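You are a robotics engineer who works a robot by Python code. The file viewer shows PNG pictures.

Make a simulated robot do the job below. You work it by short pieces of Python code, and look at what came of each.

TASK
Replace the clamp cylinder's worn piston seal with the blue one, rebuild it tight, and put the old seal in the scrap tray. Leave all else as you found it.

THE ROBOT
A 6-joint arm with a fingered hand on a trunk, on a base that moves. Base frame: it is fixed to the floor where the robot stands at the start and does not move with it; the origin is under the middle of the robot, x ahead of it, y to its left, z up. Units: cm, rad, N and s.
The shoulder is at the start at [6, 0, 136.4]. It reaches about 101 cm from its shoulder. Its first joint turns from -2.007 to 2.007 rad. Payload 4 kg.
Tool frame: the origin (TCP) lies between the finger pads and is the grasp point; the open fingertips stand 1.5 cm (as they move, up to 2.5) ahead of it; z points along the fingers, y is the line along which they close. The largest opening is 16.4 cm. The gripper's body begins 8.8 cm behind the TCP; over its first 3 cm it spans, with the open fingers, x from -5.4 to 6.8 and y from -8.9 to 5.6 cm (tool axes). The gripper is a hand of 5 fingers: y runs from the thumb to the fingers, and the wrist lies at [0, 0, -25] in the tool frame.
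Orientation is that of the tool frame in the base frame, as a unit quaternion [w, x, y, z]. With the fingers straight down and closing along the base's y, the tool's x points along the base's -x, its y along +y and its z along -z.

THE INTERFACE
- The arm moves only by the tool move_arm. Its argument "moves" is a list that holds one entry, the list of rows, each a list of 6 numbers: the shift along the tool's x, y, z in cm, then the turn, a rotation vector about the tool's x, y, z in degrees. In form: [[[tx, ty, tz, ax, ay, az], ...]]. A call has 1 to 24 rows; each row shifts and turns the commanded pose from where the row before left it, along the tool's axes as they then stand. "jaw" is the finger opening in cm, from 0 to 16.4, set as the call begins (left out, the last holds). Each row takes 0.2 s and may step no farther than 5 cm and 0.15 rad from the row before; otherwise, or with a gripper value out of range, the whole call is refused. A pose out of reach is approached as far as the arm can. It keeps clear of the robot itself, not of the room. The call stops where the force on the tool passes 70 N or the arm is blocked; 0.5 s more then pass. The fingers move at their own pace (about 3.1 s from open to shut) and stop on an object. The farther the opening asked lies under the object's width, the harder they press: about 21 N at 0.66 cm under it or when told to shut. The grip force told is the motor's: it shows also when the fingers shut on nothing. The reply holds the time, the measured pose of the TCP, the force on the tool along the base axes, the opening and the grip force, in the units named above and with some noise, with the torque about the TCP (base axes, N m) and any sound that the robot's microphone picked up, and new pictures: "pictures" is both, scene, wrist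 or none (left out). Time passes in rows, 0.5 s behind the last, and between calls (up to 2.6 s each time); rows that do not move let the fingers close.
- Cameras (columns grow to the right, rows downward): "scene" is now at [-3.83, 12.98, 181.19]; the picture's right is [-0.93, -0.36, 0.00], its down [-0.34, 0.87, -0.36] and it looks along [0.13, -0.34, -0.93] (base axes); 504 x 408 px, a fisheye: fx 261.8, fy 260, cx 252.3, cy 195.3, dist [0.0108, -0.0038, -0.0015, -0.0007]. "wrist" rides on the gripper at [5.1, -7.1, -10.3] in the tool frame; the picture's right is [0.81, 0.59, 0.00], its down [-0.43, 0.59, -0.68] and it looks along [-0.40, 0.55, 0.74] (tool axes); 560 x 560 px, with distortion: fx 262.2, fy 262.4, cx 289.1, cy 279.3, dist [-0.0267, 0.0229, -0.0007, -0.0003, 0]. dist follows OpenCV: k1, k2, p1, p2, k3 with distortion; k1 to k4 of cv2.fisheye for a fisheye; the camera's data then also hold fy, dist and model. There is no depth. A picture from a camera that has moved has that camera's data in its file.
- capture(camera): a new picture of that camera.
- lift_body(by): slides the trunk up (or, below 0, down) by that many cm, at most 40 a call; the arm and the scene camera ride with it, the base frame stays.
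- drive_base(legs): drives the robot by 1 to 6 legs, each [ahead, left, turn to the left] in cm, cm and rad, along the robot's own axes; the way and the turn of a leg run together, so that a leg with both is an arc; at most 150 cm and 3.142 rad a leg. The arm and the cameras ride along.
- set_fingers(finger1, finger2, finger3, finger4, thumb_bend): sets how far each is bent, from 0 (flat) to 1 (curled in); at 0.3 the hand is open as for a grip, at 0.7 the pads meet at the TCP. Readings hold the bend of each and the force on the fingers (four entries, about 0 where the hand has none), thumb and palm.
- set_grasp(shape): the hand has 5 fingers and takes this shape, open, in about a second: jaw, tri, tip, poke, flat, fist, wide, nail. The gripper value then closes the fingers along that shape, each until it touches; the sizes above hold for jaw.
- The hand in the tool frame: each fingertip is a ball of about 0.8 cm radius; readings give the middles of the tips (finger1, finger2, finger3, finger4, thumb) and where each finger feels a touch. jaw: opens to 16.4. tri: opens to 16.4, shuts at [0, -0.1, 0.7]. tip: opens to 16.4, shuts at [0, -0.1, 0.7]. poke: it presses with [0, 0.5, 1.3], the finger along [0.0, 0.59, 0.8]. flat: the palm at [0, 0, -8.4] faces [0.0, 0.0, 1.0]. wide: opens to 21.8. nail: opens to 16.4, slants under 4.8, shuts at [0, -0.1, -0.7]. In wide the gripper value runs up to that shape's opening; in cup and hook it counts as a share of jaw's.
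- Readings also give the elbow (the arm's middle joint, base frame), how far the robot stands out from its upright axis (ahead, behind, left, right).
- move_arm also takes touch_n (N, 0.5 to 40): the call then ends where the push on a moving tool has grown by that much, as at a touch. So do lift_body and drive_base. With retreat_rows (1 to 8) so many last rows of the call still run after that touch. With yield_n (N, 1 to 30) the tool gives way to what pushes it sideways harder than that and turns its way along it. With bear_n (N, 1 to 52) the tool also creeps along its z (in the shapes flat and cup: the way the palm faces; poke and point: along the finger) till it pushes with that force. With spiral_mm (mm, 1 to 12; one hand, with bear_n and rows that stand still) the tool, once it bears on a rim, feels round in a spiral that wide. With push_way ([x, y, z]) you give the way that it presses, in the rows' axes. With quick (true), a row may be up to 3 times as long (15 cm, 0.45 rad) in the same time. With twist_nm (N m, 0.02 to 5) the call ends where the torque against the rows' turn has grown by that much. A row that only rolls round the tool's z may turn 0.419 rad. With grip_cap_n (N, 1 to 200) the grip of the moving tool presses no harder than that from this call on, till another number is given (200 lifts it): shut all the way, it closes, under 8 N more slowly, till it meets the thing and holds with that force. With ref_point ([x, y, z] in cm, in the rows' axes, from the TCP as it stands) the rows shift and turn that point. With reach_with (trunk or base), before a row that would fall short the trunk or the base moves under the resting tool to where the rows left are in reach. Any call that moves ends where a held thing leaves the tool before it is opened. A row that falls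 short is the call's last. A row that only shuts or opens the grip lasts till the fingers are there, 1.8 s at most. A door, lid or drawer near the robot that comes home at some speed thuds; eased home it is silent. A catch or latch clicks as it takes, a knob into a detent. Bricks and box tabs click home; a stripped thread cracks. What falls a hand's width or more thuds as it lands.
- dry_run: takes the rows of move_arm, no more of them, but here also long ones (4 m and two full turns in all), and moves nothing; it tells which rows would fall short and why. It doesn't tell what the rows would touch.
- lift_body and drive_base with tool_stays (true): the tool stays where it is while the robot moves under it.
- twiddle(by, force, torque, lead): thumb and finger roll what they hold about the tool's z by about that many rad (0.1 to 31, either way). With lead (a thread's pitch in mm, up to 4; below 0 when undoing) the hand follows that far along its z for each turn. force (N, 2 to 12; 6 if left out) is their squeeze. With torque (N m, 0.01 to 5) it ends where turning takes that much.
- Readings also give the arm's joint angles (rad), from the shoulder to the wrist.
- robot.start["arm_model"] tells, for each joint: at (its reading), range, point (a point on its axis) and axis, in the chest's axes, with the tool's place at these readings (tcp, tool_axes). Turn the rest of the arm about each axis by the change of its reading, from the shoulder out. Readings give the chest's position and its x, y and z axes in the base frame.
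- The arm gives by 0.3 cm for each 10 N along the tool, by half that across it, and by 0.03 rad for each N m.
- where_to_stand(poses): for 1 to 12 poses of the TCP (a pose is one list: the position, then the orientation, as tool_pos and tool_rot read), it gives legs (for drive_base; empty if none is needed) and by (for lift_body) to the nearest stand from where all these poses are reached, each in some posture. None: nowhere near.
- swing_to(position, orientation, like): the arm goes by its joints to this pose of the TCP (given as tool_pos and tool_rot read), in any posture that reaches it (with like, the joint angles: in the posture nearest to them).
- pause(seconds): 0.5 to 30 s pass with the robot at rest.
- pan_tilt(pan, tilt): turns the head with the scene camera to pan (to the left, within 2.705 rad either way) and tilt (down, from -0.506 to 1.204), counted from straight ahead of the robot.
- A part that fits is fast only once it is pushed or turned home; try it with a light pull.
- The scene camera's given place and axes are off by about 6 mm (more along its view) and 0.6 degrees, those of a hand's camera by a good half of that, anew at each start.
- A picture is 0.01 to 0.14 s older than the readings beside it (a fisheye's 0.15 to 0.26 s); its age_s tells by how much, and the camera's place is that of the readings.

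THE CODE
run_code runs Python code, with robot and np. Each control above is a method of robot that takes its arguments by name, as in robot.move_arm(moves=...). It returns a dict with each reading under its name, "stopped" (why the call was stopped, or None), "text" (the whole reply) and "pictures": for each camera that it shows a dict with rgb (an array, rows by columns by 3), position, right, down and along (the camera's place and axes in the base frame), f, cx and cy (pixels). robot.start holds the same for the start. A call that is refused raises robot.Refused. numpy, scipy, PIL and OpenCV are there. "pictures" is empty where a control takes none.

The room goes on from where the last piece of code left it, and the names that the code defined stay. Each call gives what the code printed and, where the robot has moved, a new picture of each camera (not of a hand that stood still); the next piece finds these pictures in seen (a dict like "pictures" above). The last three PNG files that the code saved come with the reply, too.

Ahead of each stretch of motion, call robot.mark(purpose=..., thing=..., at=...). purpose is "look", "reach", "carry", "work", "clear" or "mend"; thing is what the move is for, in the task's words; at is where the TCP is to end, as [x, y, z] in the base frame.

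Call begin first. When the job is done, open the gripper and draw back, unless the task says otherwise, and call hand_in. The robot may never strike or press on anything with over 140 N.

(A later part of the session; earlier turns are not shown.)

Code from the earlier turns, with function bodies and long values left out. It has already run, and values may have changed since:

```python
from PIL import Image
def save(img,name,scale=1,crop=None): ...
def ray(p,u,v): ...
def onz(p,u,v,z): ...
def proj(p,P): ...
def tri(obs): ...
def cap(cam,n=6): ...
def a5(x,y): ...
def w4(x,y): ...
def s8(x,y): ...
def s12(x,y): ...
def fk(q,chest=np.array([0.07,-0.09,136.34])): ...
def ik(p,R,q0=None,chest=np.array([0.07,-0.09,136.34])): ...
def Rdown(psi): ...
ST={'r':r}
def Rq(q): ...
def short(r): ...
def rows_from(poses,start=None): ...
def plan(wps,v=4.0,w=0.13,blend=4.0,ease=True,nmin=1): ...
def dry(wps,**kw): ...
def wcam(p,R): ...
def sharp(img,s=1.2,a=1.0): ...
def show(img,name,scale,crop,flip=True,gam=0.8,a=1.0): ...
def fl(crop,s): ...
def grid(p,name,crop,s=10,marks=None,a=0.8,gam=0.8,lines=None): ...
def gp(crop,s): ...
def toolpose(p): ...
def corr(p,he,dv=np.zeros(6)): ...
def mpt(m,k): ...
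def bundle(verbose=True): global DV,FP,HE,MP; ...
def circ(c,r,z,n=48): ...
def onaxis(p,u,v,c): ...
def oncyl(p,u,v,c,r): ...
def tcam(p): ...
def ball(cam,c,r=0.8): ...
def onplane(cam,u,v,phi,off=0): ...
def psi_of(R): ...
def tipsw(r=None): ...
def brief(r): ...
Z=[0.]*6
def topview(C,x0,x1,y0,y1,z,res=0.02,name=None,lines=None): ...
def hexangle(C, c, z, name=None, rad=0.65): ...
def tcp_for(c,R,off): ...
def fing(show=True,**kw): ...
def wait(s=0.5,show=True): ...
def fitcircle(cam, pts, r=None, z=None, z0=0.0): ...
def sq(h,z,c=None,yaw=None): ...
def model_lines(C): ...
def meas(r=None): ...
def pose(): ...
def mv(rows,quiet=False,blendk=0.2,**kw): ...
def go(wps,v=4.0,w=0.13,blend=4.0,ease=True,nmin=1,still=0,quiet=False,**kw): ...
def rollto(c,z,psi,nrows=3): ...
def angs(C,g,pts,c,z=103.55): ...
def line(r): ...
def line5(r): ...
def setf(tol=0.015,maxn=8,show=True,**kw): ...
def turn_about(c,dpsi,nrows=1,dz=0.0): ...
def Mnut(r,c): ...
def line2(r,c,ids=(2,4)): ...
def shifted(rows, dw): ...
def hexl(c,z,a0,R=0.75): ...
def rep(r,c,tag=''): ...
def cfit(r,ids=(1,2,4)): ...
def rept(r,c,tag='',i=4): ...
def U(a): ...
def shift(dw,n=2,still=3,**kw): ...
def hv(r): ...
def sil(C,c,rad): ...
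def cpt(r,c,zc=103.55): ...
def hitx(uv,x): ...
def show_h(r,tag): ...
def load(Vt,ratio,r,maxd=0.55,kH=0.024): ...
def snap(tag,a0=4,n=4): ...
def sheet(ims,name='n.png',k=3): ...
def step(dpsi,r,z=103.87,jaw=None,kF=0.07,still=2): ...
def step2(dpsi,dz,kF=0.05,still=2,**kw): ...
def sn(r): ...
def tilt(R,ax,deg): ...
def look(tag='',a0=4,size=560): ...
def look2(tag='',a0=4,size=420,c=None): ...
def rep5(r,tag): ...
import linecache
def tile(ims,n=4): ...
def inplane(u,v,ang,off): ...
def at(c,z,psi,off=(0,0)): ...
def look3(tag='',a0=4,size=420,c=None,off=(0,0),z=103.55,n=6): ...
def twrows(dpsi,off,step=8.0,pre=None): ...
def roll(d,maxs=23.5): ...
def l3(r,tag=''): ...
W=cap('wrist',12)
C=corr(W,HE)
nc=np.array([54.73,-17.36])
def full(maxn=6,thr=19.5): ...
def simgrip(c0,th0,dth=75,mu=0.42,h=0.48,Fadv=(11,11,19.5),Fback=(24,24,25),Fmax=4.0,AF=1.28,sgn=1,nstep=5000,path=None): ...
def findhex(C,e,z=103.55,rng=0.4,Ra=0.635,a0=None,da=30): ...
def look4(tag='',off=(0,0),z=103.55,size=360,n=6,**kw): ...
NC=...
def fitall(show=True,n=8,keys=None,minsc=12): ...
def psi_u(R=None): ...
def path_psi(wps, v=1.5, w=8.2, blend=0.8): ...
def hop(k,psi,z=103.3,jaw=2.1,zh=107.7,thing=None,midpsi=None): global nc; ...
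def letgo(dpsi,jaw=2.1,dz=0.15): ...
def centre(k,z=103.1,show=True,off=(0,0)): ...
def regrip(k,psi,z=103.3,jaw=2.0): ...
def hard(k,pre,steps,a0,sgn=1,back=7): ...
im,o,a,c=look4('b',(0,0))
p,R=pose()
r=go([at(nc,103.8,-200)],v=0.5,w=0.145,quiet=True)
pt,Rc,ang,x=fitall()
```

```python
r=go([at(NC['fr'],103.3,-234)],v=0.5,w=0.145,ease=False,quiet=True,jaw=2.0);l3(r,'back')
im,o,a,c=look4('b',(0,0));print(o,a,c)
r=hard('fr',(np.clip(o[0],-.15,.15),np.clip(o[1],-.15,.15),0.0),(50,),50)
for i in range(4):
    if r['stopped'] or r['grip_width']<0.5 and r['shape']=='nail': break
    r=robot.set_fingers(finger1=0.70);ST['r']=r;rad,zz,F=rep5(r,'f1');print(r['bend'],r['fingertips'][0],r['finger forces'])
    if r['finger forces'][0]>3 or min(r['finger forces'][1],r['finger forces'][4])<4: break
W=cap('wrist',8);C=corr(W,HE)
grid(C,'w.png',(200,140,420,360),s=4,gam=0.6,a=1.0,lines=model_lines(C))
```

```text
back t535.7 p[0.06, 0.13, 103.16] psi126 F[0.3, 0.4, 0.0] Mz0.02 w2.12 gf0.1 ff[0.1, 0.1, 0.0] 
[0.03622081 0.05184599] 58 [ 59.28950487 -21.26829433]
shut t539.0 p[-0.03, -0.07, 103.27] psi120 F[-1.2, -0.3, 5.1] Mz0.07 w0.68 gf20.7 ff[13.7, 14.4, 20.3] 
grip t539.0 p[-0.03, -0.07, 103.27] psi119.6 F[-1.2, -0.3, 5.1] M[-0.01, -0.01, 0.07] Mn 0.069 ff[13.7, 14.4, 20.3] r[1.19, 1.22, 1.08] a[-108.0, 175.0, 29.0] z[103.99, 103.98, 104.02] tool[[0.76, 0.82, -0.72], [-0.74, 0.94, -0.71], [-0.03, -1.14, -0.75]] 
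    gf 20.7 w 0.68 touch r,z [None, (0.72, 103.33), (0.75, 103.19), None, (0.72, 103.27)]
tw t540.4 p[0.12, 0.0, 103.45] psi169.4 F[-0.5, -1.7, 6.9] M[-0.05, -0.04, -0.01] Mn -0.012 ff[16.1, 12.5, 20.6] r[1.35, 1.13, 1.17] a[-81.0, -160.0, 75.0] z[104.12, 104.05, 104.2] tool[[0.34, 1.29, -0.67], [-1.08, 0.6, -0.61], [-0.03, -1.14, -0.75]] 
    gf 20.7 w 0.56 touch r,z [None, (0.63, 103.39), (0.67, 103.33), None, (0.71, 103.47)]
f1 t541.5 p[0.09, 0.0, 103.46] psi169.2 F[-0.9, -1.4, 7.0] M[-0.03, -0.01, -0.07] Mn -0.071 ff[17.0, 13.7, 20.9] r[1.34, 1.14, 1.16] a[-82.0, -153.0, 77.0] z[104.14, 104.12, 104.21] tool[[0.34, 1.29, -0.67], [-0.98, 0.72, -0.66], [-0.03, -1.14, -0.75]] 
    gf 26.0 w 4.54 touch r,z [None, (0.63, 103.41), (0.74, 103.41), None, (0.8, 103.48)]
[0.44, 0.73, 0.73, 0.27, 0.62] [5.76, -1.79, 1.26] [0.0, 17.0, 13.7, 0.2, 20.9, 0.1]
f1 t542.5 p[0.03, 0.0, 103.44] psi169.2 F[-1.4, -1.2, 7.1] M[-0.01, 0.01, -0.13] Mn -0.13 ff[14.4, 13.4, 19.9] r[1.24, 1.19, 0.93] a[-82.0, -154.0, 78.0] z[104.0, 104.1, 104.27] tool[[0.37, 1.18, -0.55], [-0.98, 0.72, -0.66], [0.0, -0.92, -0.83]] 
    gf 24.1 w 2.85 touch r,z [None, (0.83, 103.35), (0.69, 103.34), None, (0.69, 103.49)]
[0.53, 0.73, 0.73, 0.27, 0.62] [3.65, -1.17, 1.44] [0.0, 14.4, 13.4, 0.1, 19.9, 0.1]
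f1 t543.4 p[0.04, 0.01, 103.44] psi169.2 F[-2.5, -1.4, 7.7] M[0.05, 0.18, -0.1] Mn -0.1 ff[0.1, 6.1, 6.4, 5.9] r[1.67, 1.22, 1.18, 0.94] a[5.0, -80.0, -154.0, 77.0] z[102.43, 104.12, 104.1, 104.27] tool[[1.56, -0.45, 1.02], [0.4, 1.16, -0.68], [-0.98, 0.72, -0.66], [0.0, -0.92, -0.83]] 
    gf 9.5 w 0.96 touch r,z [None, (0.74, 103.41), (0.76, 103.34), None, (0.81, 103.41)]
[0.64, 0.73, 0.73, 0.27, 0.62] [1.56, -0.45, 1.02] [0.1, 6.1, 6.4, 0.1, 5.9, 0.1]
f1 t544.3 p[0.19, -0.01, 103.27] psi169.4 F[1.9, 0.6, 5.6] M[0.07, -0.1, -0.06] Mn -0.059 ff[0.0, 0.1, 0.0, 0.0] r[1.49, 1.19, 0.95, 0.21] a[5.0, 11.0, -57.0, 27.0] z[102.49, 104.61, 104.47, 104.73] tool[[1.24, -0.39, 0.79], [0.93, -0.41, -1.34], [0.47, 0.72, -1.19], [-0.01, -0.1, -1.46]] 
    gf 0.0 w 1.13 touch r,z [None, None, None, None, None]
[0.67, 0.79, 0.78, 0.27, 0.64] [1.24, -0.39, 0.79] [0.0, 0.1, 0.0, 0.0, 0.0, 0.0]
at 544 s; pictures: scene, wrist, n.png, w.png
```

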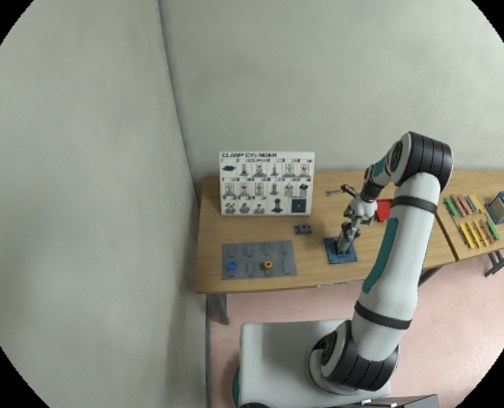

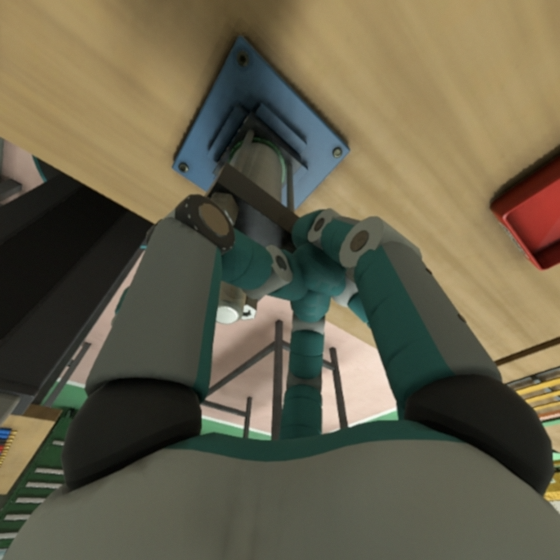

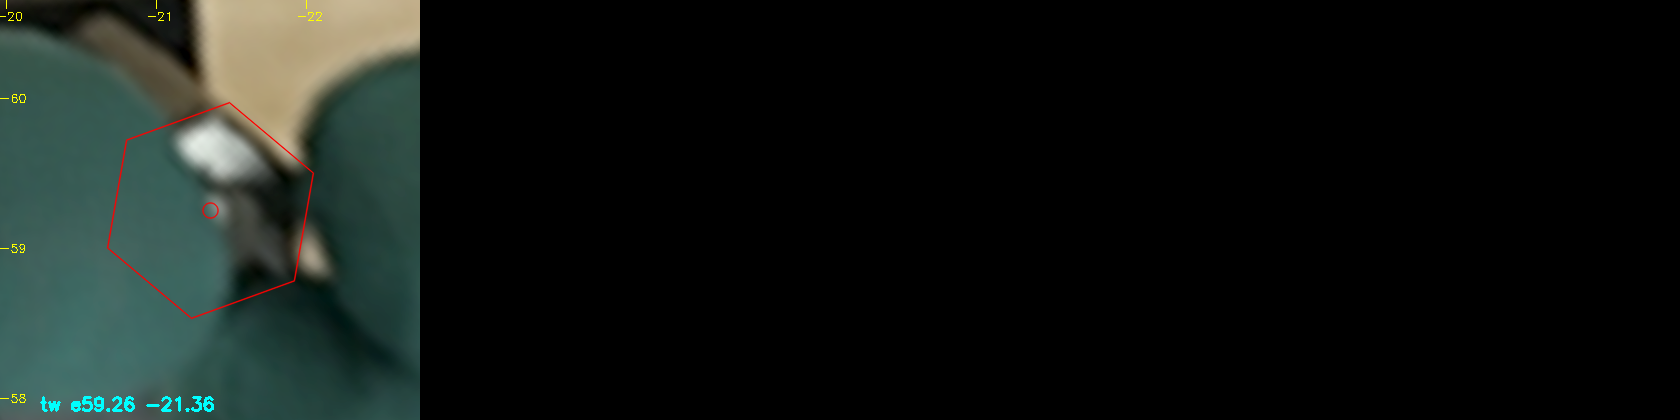

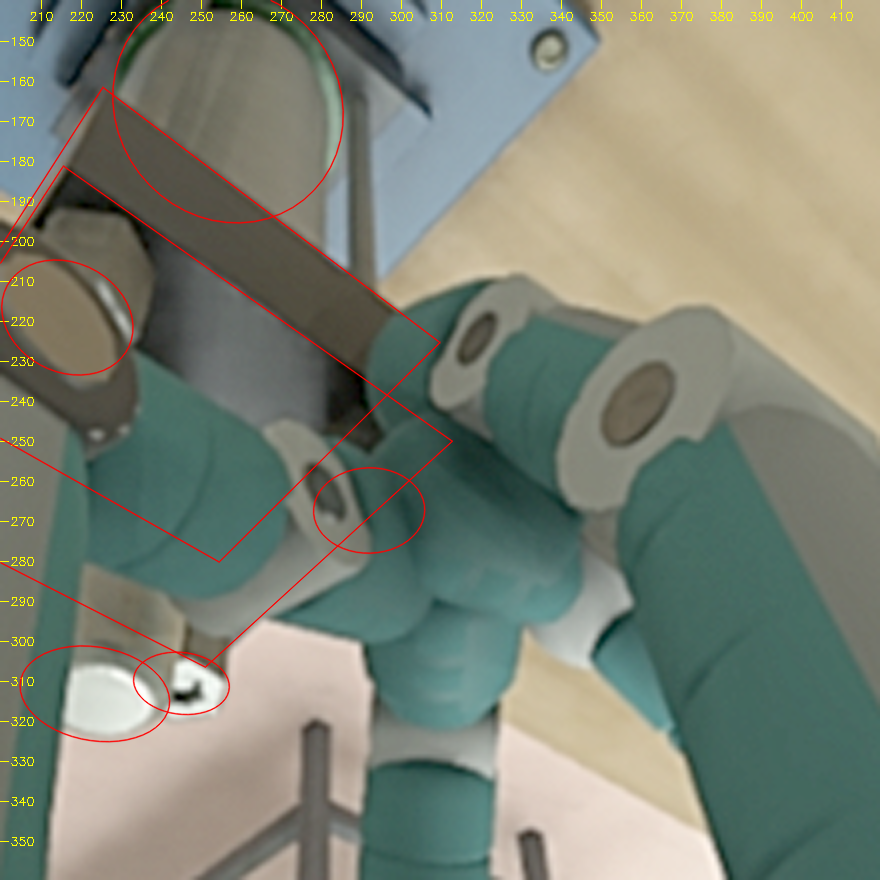

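```python
for h in (0.48,0.42):
  for Fm_ in (3.3,6.0):
    G=[(0,0),(0.1,0),(0,0),(0.2,0),(0.3,0),(0.4,0),(0.3,-0.15),(0.3,0.12)];T0_=[-20,-20,2,2,2,2,2,2]
    th,T,Fm,cc,ss=simgrip(G,T0_,dth=75,h=h,Fmax=Fm_)
    print('h',h,'Fmax',Fm_)
    for i in range(len(G)):
        d=th[:,i]-30;s_=(d>-12)&(d<24);j=np.argmin(abs(d-6))
        print('  ',G[i],'start',T0_[i]-30,'d0',round(d[s_][0]),T[s_,i].round(2),'F',Fm[j,i].round(0),'c',cc[j,i].round(2),'s',ss[j,i].round(2))
```

```text
h 0.48 Fmax 3.3
   (0, 0) start -50 d0 -11 [0.15 0.16 0.19 0.22 0.14 0.19 0.23 0.09 0.17 0.19 0.19 0.2 ] F [17. 20. 25.] c [ 0.04 -0.  ] s [0.31 0.36 0.15]
   (0.1, 0) start -50 d0 -11 [0.12 0.14 0.2  0.26 0.3  0.33 0.21 0.2  0.19 0.18 0.16 0.15] F [23. 15. 27.] c [ 0.33 -0.01] s [0.36 0.34 0.12]
   (0, 0) start -28 d0 -10 [0.12 0.12 0.13 0.12 0.15 0.18 0.22 0.26 0.31 0.36 0.21 0.22] F [15. 17. 23.] c [0.02 0.05] s [0.3  0.34 0.13]
   (0.2, 0) start -28 d0 -10 [0.09 0.09 0.14 0.17 0.21 0.22 0.16 0.17 0.17 0.17 0.16 0.15] F [14. 16. 23.] c [0.18 0.05] s [0.29 0.33 0.12]
   (0.3, 0) start -28 d0 -10 [0.11 0.15 0.19 0.22 0.27 0.31 0.2  0.21 0.2  0.2  0.19 0.18] F [18. 15. 28.] c [0.27 0.04] s [0.35 0.33 0.18]
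   (0.4, 0) start -28 d0 -10 [0.08 0.11 0.16 0.21 0.27 0.15 0.16 0.16 0.16 0.16 0.15 0.15] F [17. 12. 26.] c [0.42 0.05] s [0.33 0.31 0.11]
   (0.3, -0.15) start -28 d0 -10 [0.11 0.15 0.19 0.22 0.26 0.3  0.18 0.18 0.18 0.17 0.16 0.15] F [17. 17. 29.] c [ 0.29 -0.06] s [0.34 0.35 0.19]
   (0.3, 0.12) start -28 d0 -10 [0.11 0.15 0.2  0.25 0.29 0.33 0.21 0.21 0.2  0.19 0.18 0.17] F [20. 15. 30.] c [0.29 0.13] s [0.37 0.33 0.2 ]
h 0.48 Fmax 6.0
   (0, 0) start -50 d0 -11 [0.15 0.16 0.19 0.22 0.14 0.19 0.23 0.09 0.17 0.19 0.19 0.2 ] F [17. 20. 25.] c [ 0.04 -0.  ] s [0.31 0.36 0.15]
   (0.1, 0) start -50 d0 -11 [0.12 0.14 0.2  0.26 0.3  0.33 0.22 0.21 0.21 0.2  0.18 0.17] F [23. 15. 27.] c [ 0.33 -0.01] s [0.37 0.34 0.12]
   (0, 0) start -28 d0 -10 [0.12 0.12 0.13 0.12 0.15 0.18 0.22 0.26 0.31 0.36 0.21 0.22] F [15. 17. 23.] c [0.02 0.05] s [0.3  0.34 0.13]
   (0.2, 0) start -28 d0 -10 [0.09 0.09 0.14 0.17 0.21 0.22 0.16 0.17 0.17 0.17 0.16 0.15] F [14. 16. 23.] c [0.18 0.05] s [0.29 0.33 0.12]
   (0.3, 0) start -28 d0 -10 [0.11 0.15 0.19 0.22 0.27 0.31 0.2  0.21 0.2  0.2  0.19 0.18] F [18. 15. 28.] c [0.27 0.04] s [0.35 0.33 0.18]
   (0.4, 0) start -28 d0 -10 [0.08 0.11 0.16 0.21 0.27 0.15 0.16 0.16 0.16 0.16 0.15 0.15] F [17. 12. 26.] c [0.42 0.05] s [0.33 0.31 0.11]
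   (0.3, -0.15) start -28 d0 -10 [0.11 0.15 0.19 0.22 0.26 0.3  0.18 0.18 0.18 0.18 0.17 0.16] F [17. 17. 29.] c [ 0.29 -0.06] s [0.34 0.35 0.19]
   (0.3, 0.12) start -28 d0 -10 [0.11 0.15 0.2  0.25 0.29 0.33 0.21 0.21 0.2  0.19 0.19 0.18] F [20. 15. 30.] c [0.29 0.13] s [0.37 0.33 0.2 ]
h 0.42 Fmax 3.3
   (0, 0) start -50 d0 -11 [0.12 0.06 0.11 0.17 0.23 0.3  0.37 0.42 0.45 0.5  0.5  0.57] F [23. 14. 29.] c [ 0.19 -0.06] s [0.38 0.37 0.21]
   (0.1, 0) start -50 d0 -11 [0.1  0.17 0.15 0.2  0.26 0.31 0.37 0.41 0.45 0.51 0.49 0.54] F [23. 19. 32.] c [ 0.23 -0.04] s [0.4  0.36 0.25]
   (0, 0) start -28 d0 -10 [0.12 0.12 0.12 0.13 0.11 0.16 0.22 0.27 0.29 0.31 0.34 0.22] F [14. 13. 21.] c [0.04 0.  ] s [0.27 0.31 0.08]
   (0.2, 0) start -28 d0 -10 [0.09 0.08 0.1  0.15 0.23 0.3  0.37 0.42 0.31 0.32 0.33 0.36] F [17. 15. 27.] c [0.18 0.02] s [0.35 0.34 0.19]
   (0.3, 0) start -28 d0 -10 [0.1  0.13 0.17 0.22 0.27 0.17 0.17 0.17 0.17 0.16 0.16 0.15] F [18. 12. 26.] c [0.31 0.05] s [0.34 0.31 0.11]
   (0.4, 0) start -28 d0 -10 [0.04 0.06 0.08 0.09 0.11 0.12 0.12 0.13 0.13 0.13 0.13 0.07] F [14. 12. 23.] c [0.44 0.07] s [0.32 0.27 0.1 ]
   (0.3, -0.15) start -28 d0 -10 [0.1  0.13 0.17 0.22 0.26 0.15 0.15 0.15 0.15 0.14 0.14 0.13] F [17. 13. 25.] c [ 0.32 -0.07] s [0.33 0.31 0.1 ]
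   (0.3, 0.12) start -28 d0 -10 [0.1  0.13 0.18 0.23 0.28 0.32 0.19 0.19 0.19 0.18 0.17 0.17] F [19. 15. 30.] c [0.25 0.16] s [0.36 0.33 0.21]
h 0.42 Fmax 6.0
   (0, 0) start -50 d0 -11 [0.12 0.06 0.11 0.17 0.23 0.3  0.37 0.42 0.45 0.5  0.5  0.57] F [23. 14. 29.] c [ 0.18 -0.06] s [0.38 0.37 0.21]
   (0.1, 0) start -50 d0 -11 [0.1  0.17 0.15 0.2  0.26 0.31 0.37 0.41 0.45 0.51 0.49 0.54] F [23. 19. 32.] c [ 0.23 -0.04] s [0.4  0.36 0.25]
   (0, 0) start -28 d0 -10 [0.12 0.12 0.12 0.13 0.11 0.16 0.22 0.27 0.29 0.31 0.34 0.22] F [14. 13. 21.] c [0.04 0.  ] s [0.27 0.31 0.08]
   (0.2, 0) start -28 d0 -10 [0.09 0.08 0.1  0.15 0.23 0.3  0.37 0.42 0.31 0.32 0.33 0.36] F [17. 15. 27.] c [0.18 0.02] s [0.35 0.34 0.19]
   (0.3, 0) start -28 d0 -10 [0.1  0.13 0.17 0.22 0.27 0.17 0.17 0.17 0.17 0.16 0.16 0.15] F [18. 12. 26.] c [0.31 0.05] s [0.34 0.31 0.11]
   (0.4, 0) start -28 d0 -10 [0.04 0.06 0.08 0.09 0.11 0.12 0.12 0.13 0.13 0.13 0.13 0.07] F [14. 12. 23.] c [0.44 0.07] s [0.32 0.27 0.1 ]
   (0.3, -0.15) start -28 d0 -10 [0.1  0.13 0.17 0.22 0.26 0.15 0.15 0.15 0.15 0.14 0.14 0.13] F [17. 13. 25.] c [ 0.32 -0.07] s [0.33 0.31 0.1 ]
   (0.3, 0.12) start -28 d0 -10 [0.1  0.13 0.18 0.23 0.28 0.32 0.19 0.19 0.19 0.18 0.17 0.17] F [19. 15. 30.] c [0.25 0.16] s [0.36 0.33 0.21]
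at 544 s; pictures: none, as the robot has not moved
```

```python
ST['cmd']=meas();p,R=pose()
robot.mark(purpose='clear',thing='far-right nut',at=[float(p[0]+0.3),float(p[1]),108.6])
r=go([(p+[0.15,0,0.8],R),(p+[0.3,0.5,5.4],Rdown(-180))],v=1.5,w=0.145,blend=0.3,quiet=True);l3(r,'up')
r=robot.set_grasp(shape='nail');ST['r']=r
nc=NC['fl'].copy();OFF=(0.25,0.06);t=at(nc,103.25,-147,OFF)
robot.mark(purpose='reach',thing='far-left nut',at=list(map(float,t[0])))
r=go([at(nc,108.2,-148,OFF)],v=0.7,w=0.08,quiet=True,jaw=2.3,still=2);l3(r,'over')
if r['grip_width']>3: r=mv([Z]*3,quiet=True)
r=go([t],v=1.2,quiet=True,still=1);l3(r,'down')
pt,Rc,ang,x=fitall();print(pt.round(2),ang,x.round(2))
im,o,a,c=look4('b',OFF);print(o,a,c)
```

```text
up t545.8 p[0.29, 0.59, 108.56] psi-180 F[-0.3, 0.9, 0.3] Mz-0.02 w0.84 gf0.0 ff[0.1, 0.0, 0.0] 
over t549.2 p[-0.37, -0.07, 108.11] psi-148 F[0.1, 0.0, -0.2] Mz-0.02 w8.13 gf0.0 ff[0.0, 0.1, 0.1] 
down t552.2 p[-0.16, -0.05, 103.17] psi-147 F[0.0, -0.2, -0.3] Mz0.02 w7.91 gf0.1 ff[0.0, 0.0, 0.1] 
[ 58.81 -17.31 103.04] {'nr': 26, 'nl': 30, 'fl': 6, 'fr': 48} [-0.12  0.15  0.16]
[0.18877611 0.04413634] 0 [ 58.86887401 -17.09053743]
at 554 s; pictures: scene, wrist, n.png
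```

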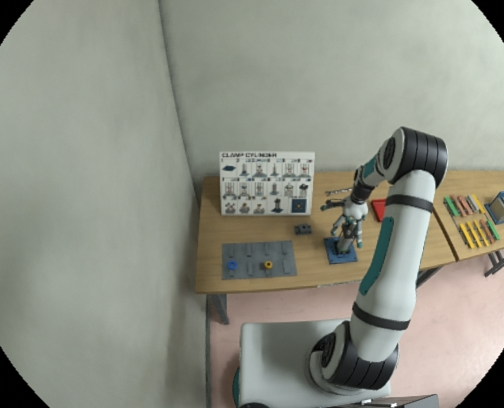

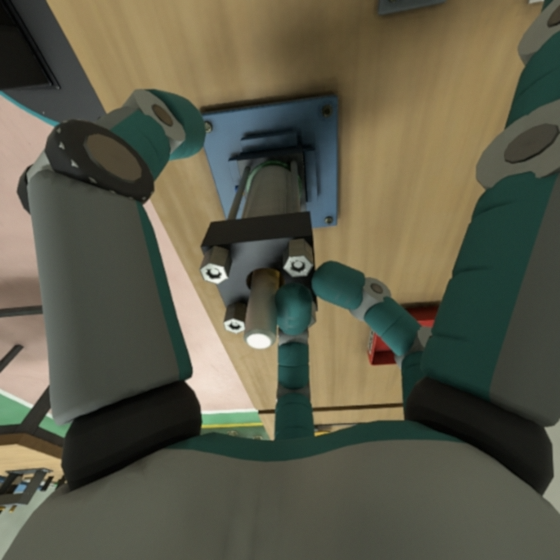

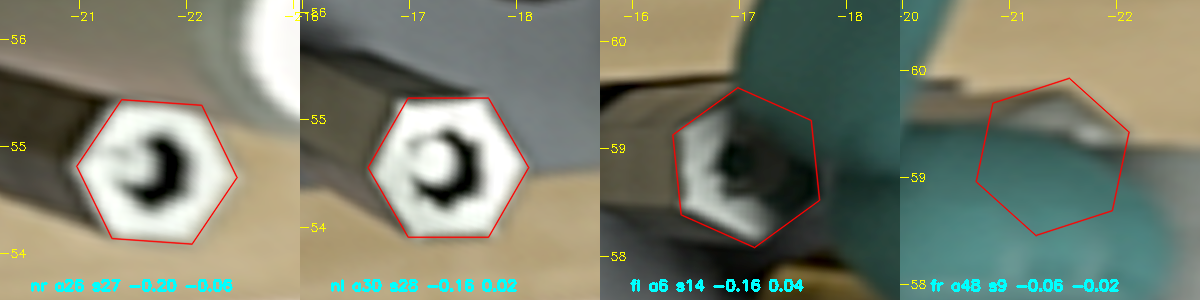

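```python
r=ST['r'];print(r['fingertips'],r['bend'],r['shape'],r['finger forces'])
r=mv([Z]*3,jaw=2.8,quiet=True);l3(r,'again');print(r['fingertips'],r['bend'])
```

```text
[[10.63, -3.47, -0.46], [0.59, 0.82, -1.4], [-0.7, 0.7, -1.41], [-10.57, -3.51, -0.55], [-0.02, -5.29, 0.71]] [0.12, 0.76, 0.76, 0.12, 0.38] nail [0.1, 0.0, 0.0, 0.0, 0.1, 0.0]
again t561.6 p[-0.17, -0.05, 103.17] psi-147 F[-0.1, -0.1, 0.1] Mz0.01 w2.86 gf0.0 ff[0.0, 0.0, 0.0] 
[[10.82, -3.49, -0.76], [1.11, 1.47, -0.95], [-1.11, 1.52, -0.93], [-11.12, -3.61, -0.84], [0.04, -2.1, -1.01]] [0.08, 0.71, 0.72, 0.04, 0.57]
at 562 s; pictures: scene, wrist
```

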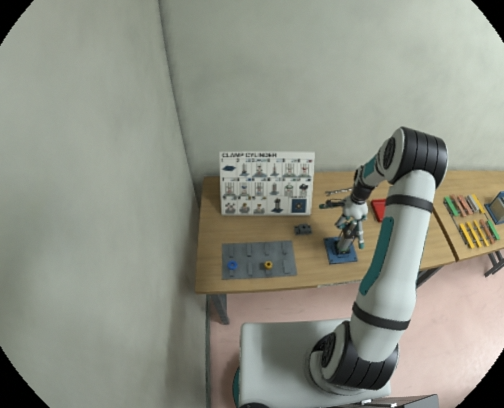

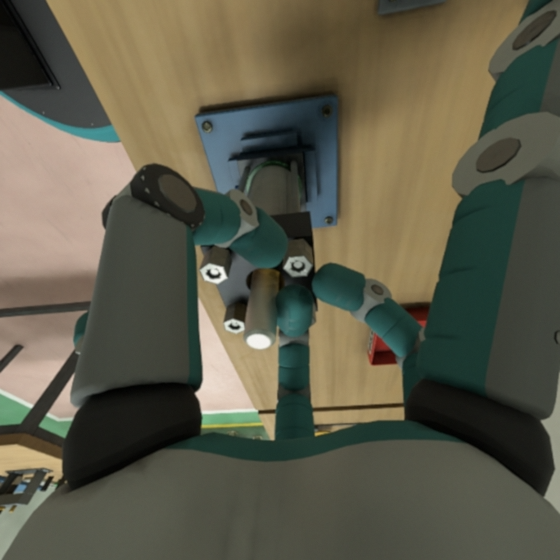

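```python
r=mv([Z]*3,jaw=2.1,quiet=True);l3(r,'again');print(r['fingertips'],r['bend'])
```

```text
again t562.9 p[-0.17, -0.05, 103.17] psi-147 F[-0.3, 0.1, 0.0] Mz-0.03 w2.18 gf0.0 ff[0.1, 0.0, 0.0] 
[[11.0, -3.62, -0.83], [1.03, 1.5, -0.79], [-1.08, 1.46, -0.67], [-11.31, -3.65, -1.13], [-0.03, -1.95, -0.78]] [0.08, 0.71, 0.71, 0.0, 0.59]
at 563 s; pictures: scene, wrist
```

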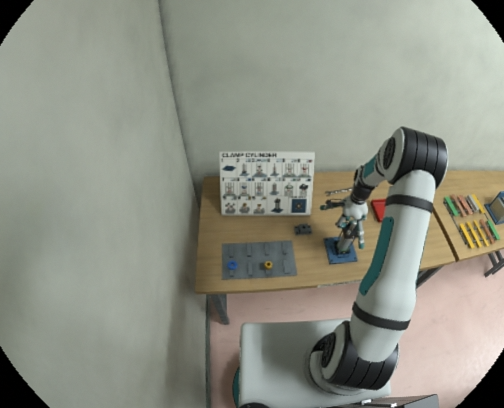

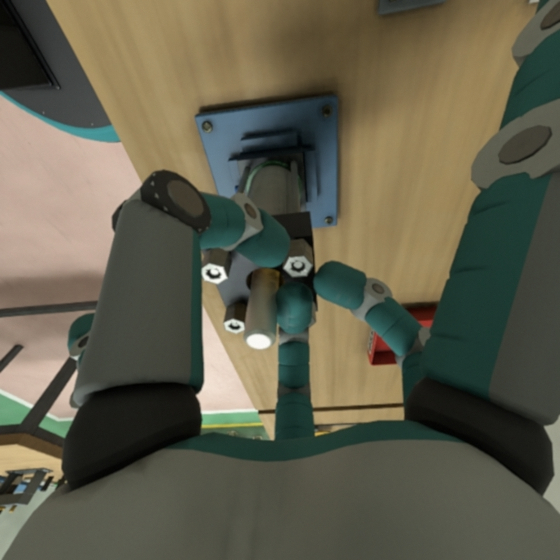

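```python
NAME={'nr':'near-right nut','nl':'near-left nut','fl':'far-left nut','fr':'far-right nut'}
def hard2(k,pre,steps,a0,off,sgn=1,dz=0.1):
    robot.mark(purpose='work',thing=NAME[k]+(' (undo)' if sgn>0 else ' (tighten)'),at=[float(nc[0]),float(nc[1]),103.2])
    r=mv([list(pre)+[0,0,0]]+[Z]*4+twrows(sgn*4,off,2.1)+[Z]*5,jaw=0.0,quiet=True)
    r=full(3,18)
    rad,zz,F=rep5(r,'grip');ims=[]
    for i,a in enumerate(steps):
        if r['stopped'] or r['grip_width']<0.5 or np.hypot(*F[:2])>7 or r['grasp_force']<15: break
        r=mv(twrows(sgn*a,off,7.1 if i==0 else 4.1,pre=[0,0,dz] if i==0 else None),quiet=True);rad,zz,F=rep5(r,'tw');ims.append(look3('tw',a0=a0,off=off))
    if ims: sheet(ims,k=4)
    return r
r=hard2('fl',(-0.02,-0.07,0.03),(24,8,8,12),4,OFF)
```

```text
grip t566.1 p[-0.23, -0.12, 103.18] psi-143.2 F[0.6, -0.6, 2.7] M[0.03, -0.01, -0.02] Mn -0.018 ff[12.6, 11.3, 19.0] r[1.23, 1.25, 1.15] a[-31.0, -106.0, 139.0] z[103.97, 103.9, 103.87] tool[[0.73, 1.17, -0.79], [-0.73, 0.8, -0.73], [0.01, -1.08, -0.68]] 
    gf 21.0 w 0.58 touch r,z [None, (0.99, 103.15), (0.55, 103.19), None, (0.73, 103.08)]
tw t567.3 p[-0.19, -0.19, 103.17] psi-118.8 F[1.0, -1.1, 2.8] M[0.0, -0.03, -0.08] Mn -0.076 ff[16.3, 10.0, 18.6] r[1.3, 1.19, 1.08] a[-18.0, -90.0, 164.0] z[103.87, 103.88, 103.87] tool[[0.5, 1.35, -0.7], [-0.78, 0.64, -0.72], [0.03, -0.98, -0.7]] 
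    gf 21.5 w 0.58 touch r,z [None, (0.97, 103.22), (0.51, 103.27), None, (0.7, 103.29)]
tw t567.9 p[-0.18, -0.21, 103.17] psi-111.3 F[0.7, -2.9, 3.8] M[0.03, -0.01, -0.16] Mn -0.153 ff[17.1, 10.9, 21.0] r[1.34, 1.18, 1.04] a[-13.0, -84.0, 174.0] z[103.93, 103.88, 104.0] tool[[0.45, 1.42, -0.76], [-0.78, 0.64, -0.72], [-0.01, -0.91, -0.83]] 
    gf 20.9 w 0.58 touch r,z [None, (0.87, 103.21), (0.55, 103.21), None, (0.64, 103.3)]
tw t568.8 p[-0.22, -0.24, 103.29] psi-103.3 F[0.5, -3.0, 3.4] M[0.0, -0.01, -0.18] Mn -0.172 ff[18.3, 11.0, 20.9] r[1.27, 1.06, 1.27] a[-6.0, -79.0, -178.0] z[104.06, 103.97, 103.97] tool[[0.45, 1.42, -0.76], [-0.67, 0.6, -0.68], [-0.05, -1.06, -0.68]] 
    gf 21.2 w 0.55 touch r,z [None, (1.02, 103.19), (0.54, 103.31), None, (0.66, 103.39)]
tw t569.9 p[-0.1, -0.31, 103.26] psi-91.1 F[1.6, -2.6, 4.8] M[0.05, -0.03, -0.08] Mn -0.072 ff[20.4, 10.1, 21.1] r[1.31, 1.05, 1.21] a[19.0, -54.0, -164.0] z[103.83, 104.02, 103.93] tool[[0.76, 1.33, -0.56], [-0.53, 0.73, -0.76], [-0.05, -1.06, -0.68]] 
    gf 21.4 w 0.55 touch r,z [None, (1.04, 103.16), (0.65, 103.32), None, (0.81, 103.29)]
at 570 s; pictures: scene, wrist, n.png
```

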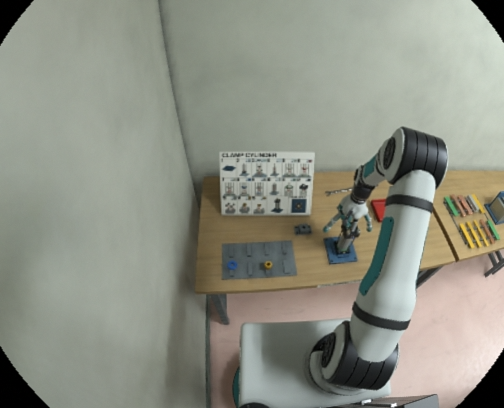

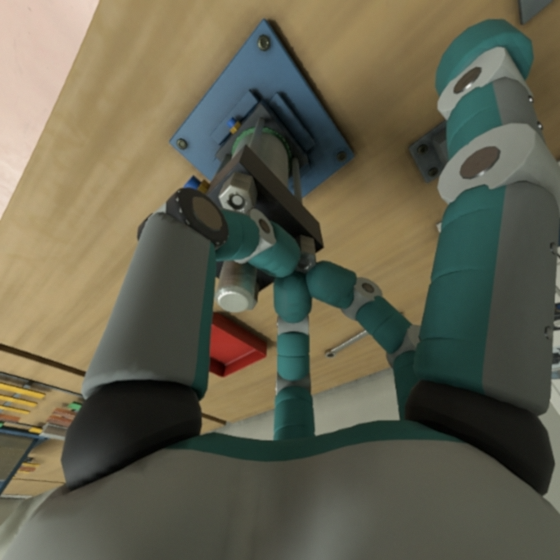

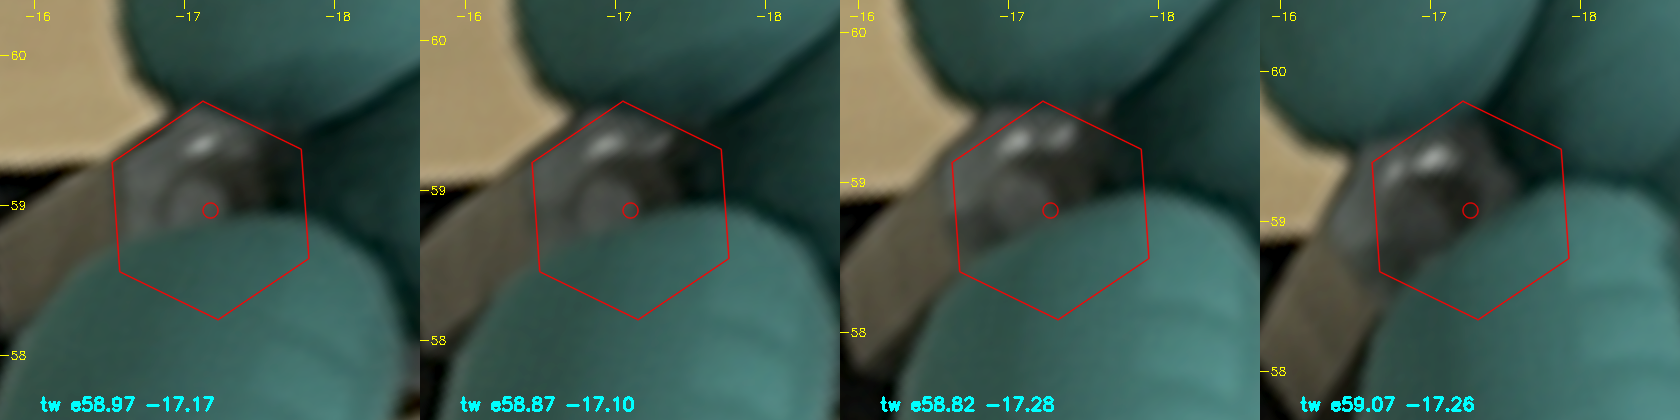

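```python
def regrip(k,psi,z=103.28,jaw=2.0,off=(0,0)):
    ST['cmd']=meas();p,R=pose();p0=psi_u()
    r=mv([Z,Z,[0,0,-(max(103.42-p[2],0.1)),0,0,0]],jaw=jaw,quiet=True)
    r=go([at(NC[k],max(z,103.42),p0+(psi-p0)*0.75,off),at(NC[k],z,psi,off)],v=0.5,w=0.147,blend=0.05,ease=False,quiet=True);l3(r,'back');return r
r=regrip('fl',-147,off=(0.1,0))
pt,Rc,ang,x=fitall();print(pt.round(2),ang,x.round(2))
im,o,a,c=look4('b',(0.1,0));print(o,a,c)
```

```text
back t574.4 p[-0.12, -0.05, 103.13] psi-147 F[0.8, 1.3, -0.2] Mz0.0 w2.1 gf0.1 ff[0.0, 0.1, 0.0] 
[ 58.93 -17.16 103.06] {'nr': 30, 'nl': 38, 'fl': 52, 'fr': 42} [-0.09  0.06  0.1 ]
[0.05050829 0.03937933] 52 [ 58.90131442 -17.1078151 ]
at 574 s; pictures: scene, wrist, n.png
```

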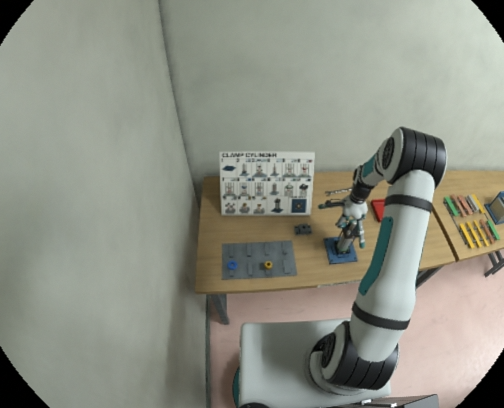

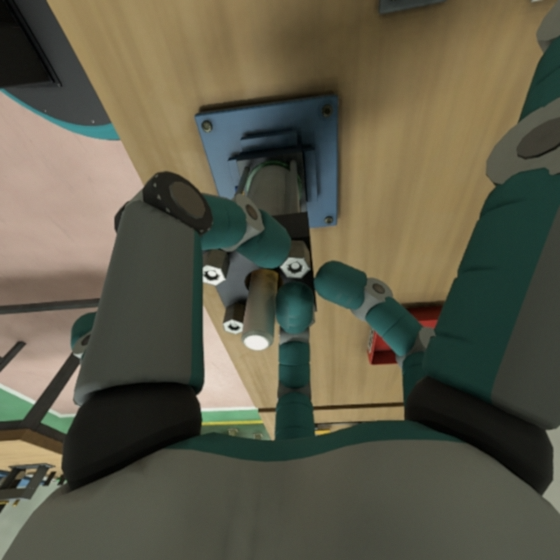

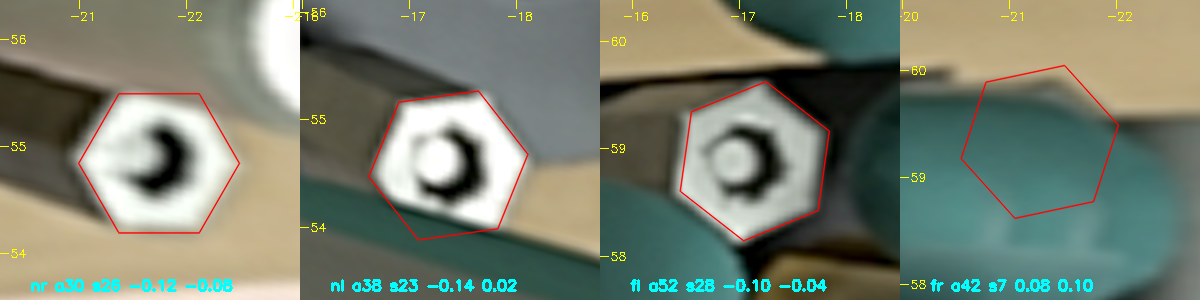

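```python
r=hard2('fl',(0.03,0.0,0.0),(32,34),52,(0.03,0),dz=0.0)
r=letgo(-10)
OFF=(0.24,0.06);nc=NC['fr'].copy();t=at(nc,103.28,-98,OFF);p,R=pose()
robot.mark(purpose='reach',thing='far-right nut',at=list(map(float,t[0])))
r=go([(np.array([p[0],p[1],107.5]),Rdown(-95)),at(nc,107.7,-98,OFF),t],v=1.6,w=0.145,blend=0.8,quiet=True,still=1);l3(r,'down')
pt,Rc,ang,x=fitall(show=False);print(pt.round(2),ang,x.round(2),(Rc.T@np.array([*(nc-pt[:2]),0])).round(2))
im,o,a,c=look4('b',OFF);print(o,a,c);Image.fromarray(im).save('a.png')
```

```text
grip t577.6 p[0.02, 0.08, 103.25] psi-143.4 F[0.1, -0.3, 2.7] M[-0.01, -0.02, -0.04] Mn -0.04 ff[10.7, 11.7, 17.3] r[1.4, 1.22, 1.28] a[-16.0, -91.0, 124.0] z[104.02, 104.05, 104.01] tool[[0.78, 1.16, -0.78], [-0.81, 1.02, -0.8], [-0.01, -1.23, -0.76]] 
    gf 21.1 w 0.93 touch r,z [None, (0.83, 103.38), (0.83, 103.3), None, (0.75, 103.35)]
tw t579.0 p[-0.1, 0.01, 103.24] psi-111.0 F[-0.3, -0.2, 4.0] M[-0.04, 0.02, -0.01] Mn -0.01 ff[11.9, 10.5, 18.0] r[1.31, 1.04, 1.32] a[14.0, -60.0, 160.0] z[104.01, 104.04, 104.01] tool[[0.78, 1.16, -0.78], [-0.63, 0.9, -0.8], [-0.01, -1.23, -0.76]] 
    gf 21.2 w 0.92 touch r,z [None, (0.79, 103.31), (0.68, 103.34), None, (0.73, 103.31)]
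tw t581.0 p[-0.07, -0.04, 103.25] psi-77.2 F[-1.0, -1.1, 2.0] M[0.04, 0.02, -0.02] Mn -0.02 ff[12.4, 10.1, 18.2] r[1.19, 1.05, 1.3] a[51.0, -26.0, -166.0] z[104.08, 104.04, 104.02] tool[[0.76, 1.01, -0.84], [-0.63, 0.9, -0.8], [-0.01, -1.23, -0.76]] 
    gf 21.4 w 0.92 touch r,z [None, (0.84, 103.31), (0.76, 103.4), None, (0.79, 103.37)]
open t583.1 p[-0.12, 0.02, 103.29] psi-87 F[0.2, -0.1, 0.1] Mz-0.01 w2.14 gf0.1 ff[0.0, 0.1, 0.0] 
down t585.4 p[-0.14, -0.21, 103.11] psi-98 F[-0.2, 0.6, -0.3] Mz-0.04 w2.14 gf0.1 ff[0.0, 0.0, 0.0] 
[ 59.17 -21.62 102.93] {'nr': 4, 'nl': 34, 'fl': 4, 'fr': 0} [ 0.03 -0.06  0.12] [0.25 0.06 0.  ]
[0.2588302  0.19872672] 58 [ 59.43203207 -21.45492979]
at 585 s; pictures: scene, wrist, n.png, a.png
```

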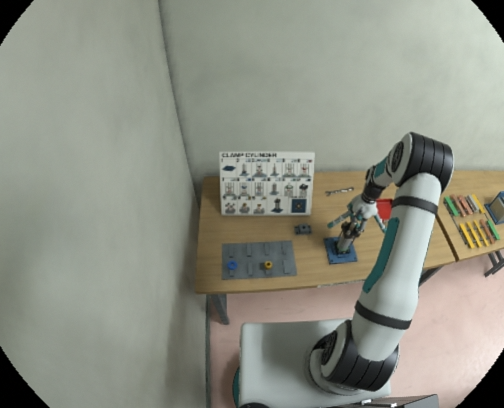

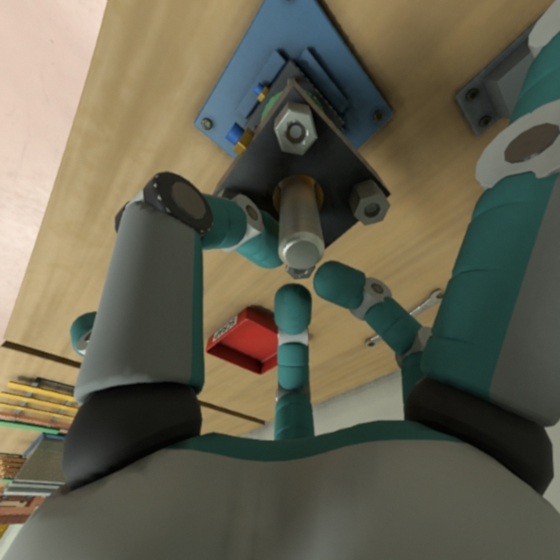

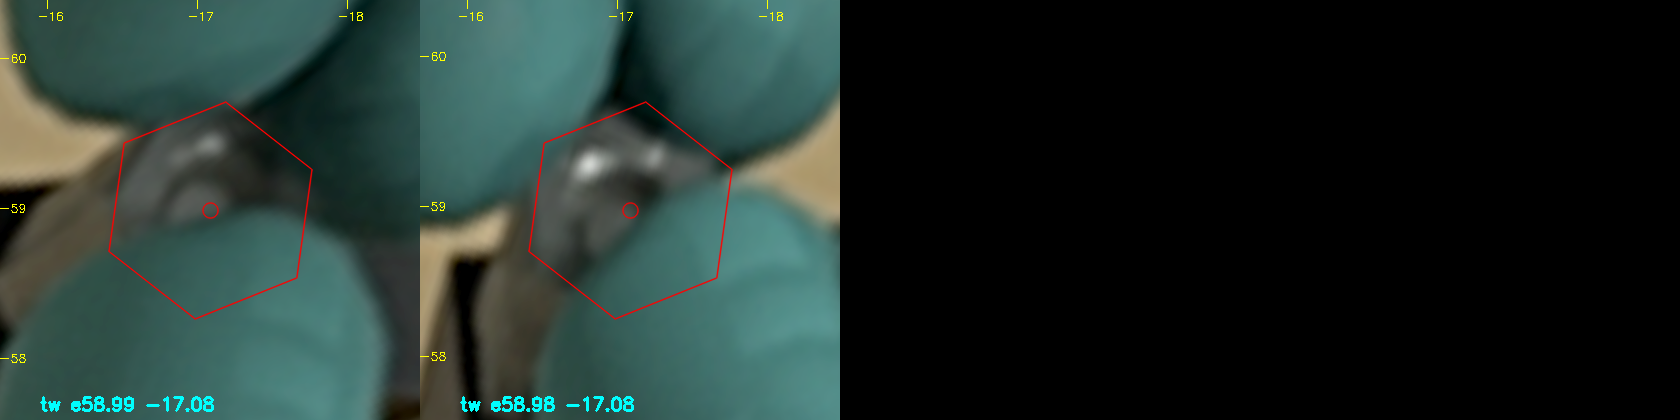

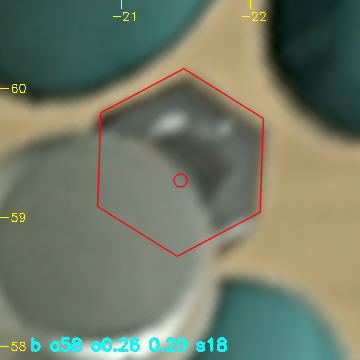

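```python
r=hard2('fr',(0.0,0.02,0.0),(21,7,7,10),50,OFF,dz=0.15)
```

```text
grip t589.1 p[-0.21, -0.18, 103.28] psi-93.7 F[-0.1, 0.0, 2.3] M[0.01, 0.0, -0.04] Mn -0.04 ff[12.4, 9.7, 18.7] r[1.11, 1.18, 1.43] a[23.0, -55.0, -175.0] z[103.97, 104.09, 103.97] tool[[0.7, 1.19, -0.69], [-0.72, 0.94, -0.81], [-0.02, -1.21, -0.69]] 
    gf 21.1 w 0.81 touch r,z [None, (0.84, 103.32), (0.56, 103.53), None, (0.82, 103.38)]
tw t590.1 p[0.05, -0.16, 103.18] psi-73.0 F[0.9, -0.7, 2.8] M[0.0, -0.01, -0.05] Mn -0.049 ff[15.3, 8.3, 18.5] r[1.39, 1.23, 1.04] a[33.0, -41.0, -156.0] z[103.96, 103.94, 103.88] tool[[0.55, 1.34, -0.78], [-0.87, 0.65, -0.76], [0.05, -1.03, -0.7]] 
    gf 20.5 w 0.78 touch r,z [None, (0.8, 103.22), (0.53, 103.25), None, (0.66, 103.31)]
tw t590.8 p[0.17, -0.26, 103.26] psi-66.1 F[2.9, -0.5, 5.4] M[0.03, -0.05, -0.13] Mn -0.123 ff[16.9, 8.7, 19.3] r[1.53, 1.24, 1.09] a[35.0, -37.0, -142.0] z[104.02, 104.04, 104.08] tool[[0.59, 1.46, -0.75], [-0.78, 0.56, -0.78], [0.04, -1.1, -0.83]] 
    gf 21.0 w 0.71 touch r,z [None, (0.93, 103.27), (0.55, 103.36), None, (0.66, 103.31)]
tw t591.6 p[0.21, -0.29, 103.26] psi-59.2 F[0.7, -2.6, 7.0] M[0.04, -0.01, -0.19] Mn -0.193 ff[20.2, 9.1, 22.8] r[1.51, 1.28, 1.12] a[40.0, -32.0, -133.0] z[104.02, 104.04, 104.09] tool[[0.59, 1.46, -0.75], [-0.78, 0.56, -0.78], [0.04, -1.1, -0.83]] 
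    gf 20.6 w 0.77 touch r,z [None, (0.96, 103.31), (0.51, 103.37), None, (0.65, 103.37)]
tw t592.6 p[0.35, -0.29, 103.19] psi-49.3 F[3.2, -3.7, 5.2] M[0.06, 0.04, -0.16] Mn -0.164 ff[22.5, 8.6, 21.8] r[1.54, 1.25, 1.22] a[46.0, -18.0, -117.0] z[103.95, 104.07, 103.98] tool[[0.59, 1.46, -0.75], [-0.62, 0.58, -0.87], [-0.02, -1.2, -0.8]] 
    gf 20.6 w 0.79 touch r,z [None, (0.97, 103.19), (0.36, 103.24), None, (0.78, 103.27)]
at 593 s; pictures: scene, wrist, n.png
```

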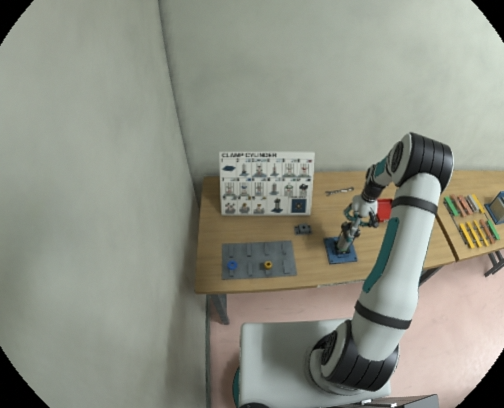

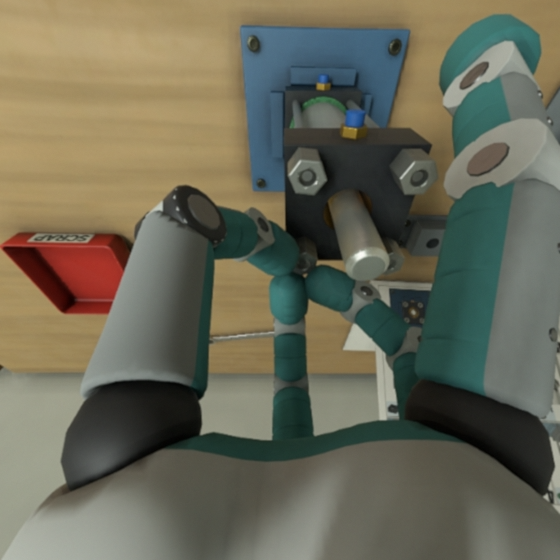

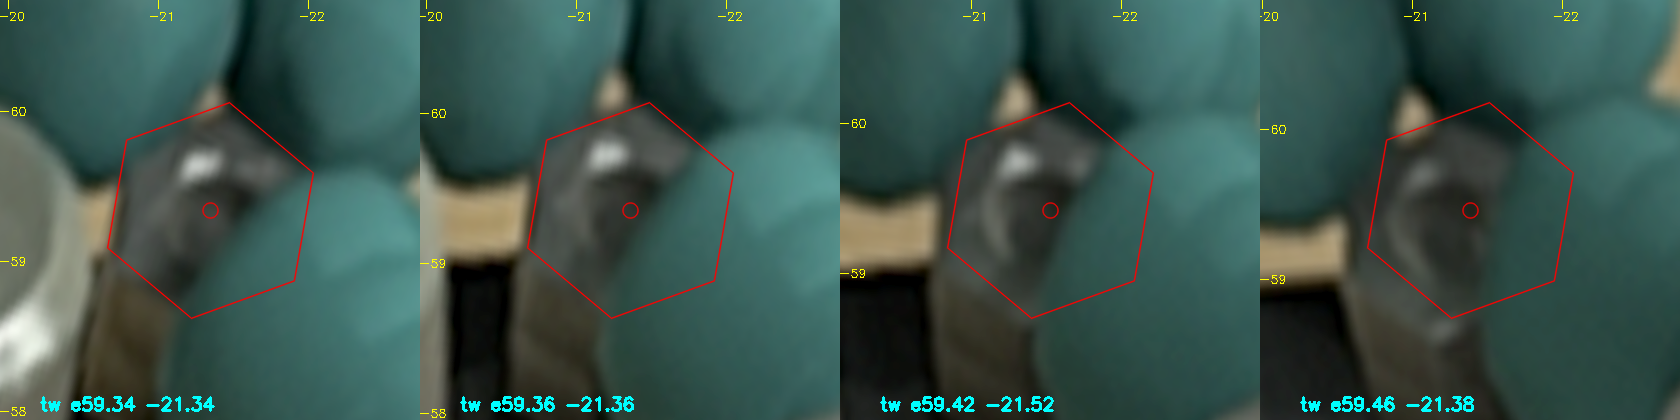

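```python
ST['cmd']=meas();p,R=pose()
r=mv([[0,0,0,0,0,4],Z,[0,0,-0.25,0,0,0]],jaw=2.0,quiet=True)
OFF=(0.14,0.05)
r=go([at(nc,103.45,-85,OFF),at(nc,103.28,-100,OFF)],v=0.5,w=0.147,blend=0.05,ease=False,quiet=True);l3(r,'back')
pt,Rc,ang,x=fitall(show=False);print(pt.round(2),ang,x.round(2),(Rc.T@np.array([*(nc-pt[:2]),0])).round(2))
im,o,a,c=look4('b',OFF,size=600,n=12);print(o,a,c);Image.fromarray(im).save('a.png')
```

```text
back t596.1 p[-0.26, -0.13, 103.21] psi-100 F[0.2, 0.4, 0.6] Mz0.01 w2.08 gf0.0 ff[0.1, 0.0, 0.1] 
[ 59.1  -21.48 102.98] {'nr': 8, 'nl': 32, 'fl': 2, 'fr': 2} [-0.05 -0.01  0.12] [ 0.12  0.14 -0.  ]
[0.15740597 0.27020752] 56 [ 59.34083796 -21.37797564]
at 596 s; pictures: scene, wrist, a.png
```

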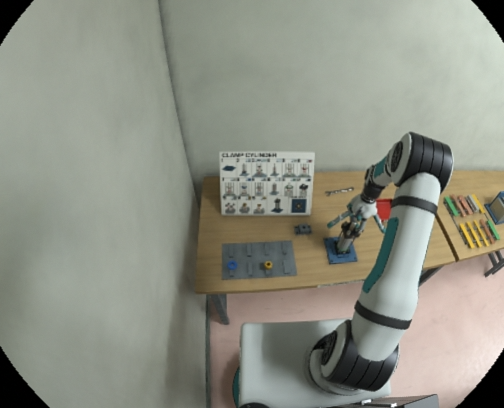

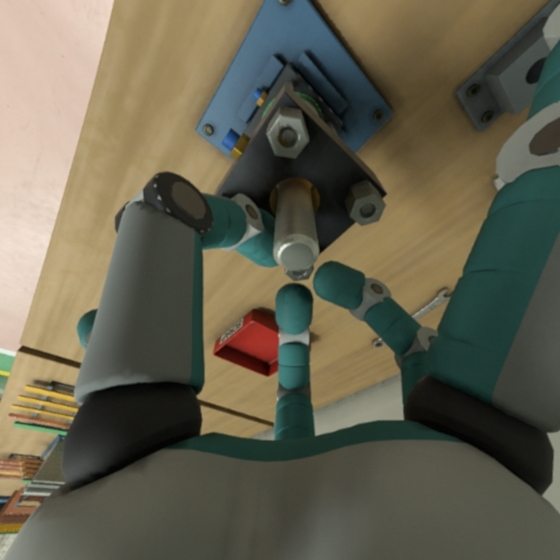

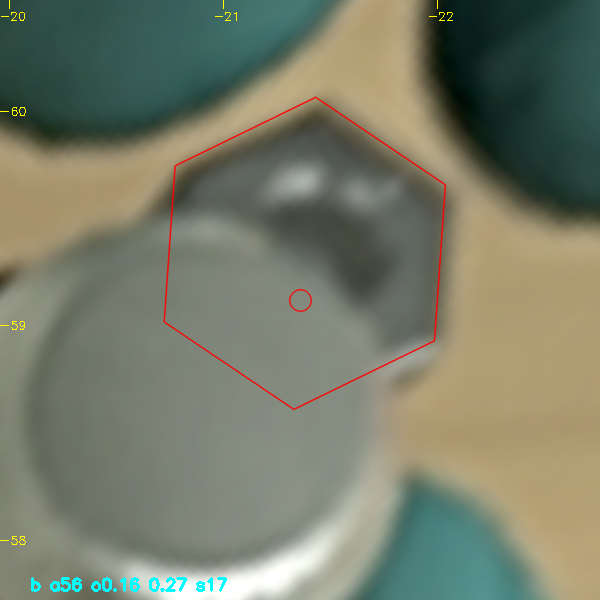

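```python
r=hard2('fr',(0.0,0.1,0.0),(28,6,6,8),55,OFF,dz=0.25)
```

```text
grip t600.6 p[-0.19, -0.04, 103.18] psi-95.7 F[2.9, 0.4, 2.4] M[0.01, -0.01, -0.03] Mn -0.03 ff[5.3, 2.8, 4.5] r[1.27, 1.17, 1.24] a[31.0, -54.0, 175.0] z[103.85, 104.0, 103.89] tool[[0.82, 1.19, -0.68], [-0.82, 0.95, -0.83], [0.05, -1.06, -0.7]] 
    gf 5.5 w 0.8 touch r,z [None, (0.83, 103.37), (0.78, 103.57), None, (0.64, 103.31)]
at 601 s; pictures: scene, wrist
```

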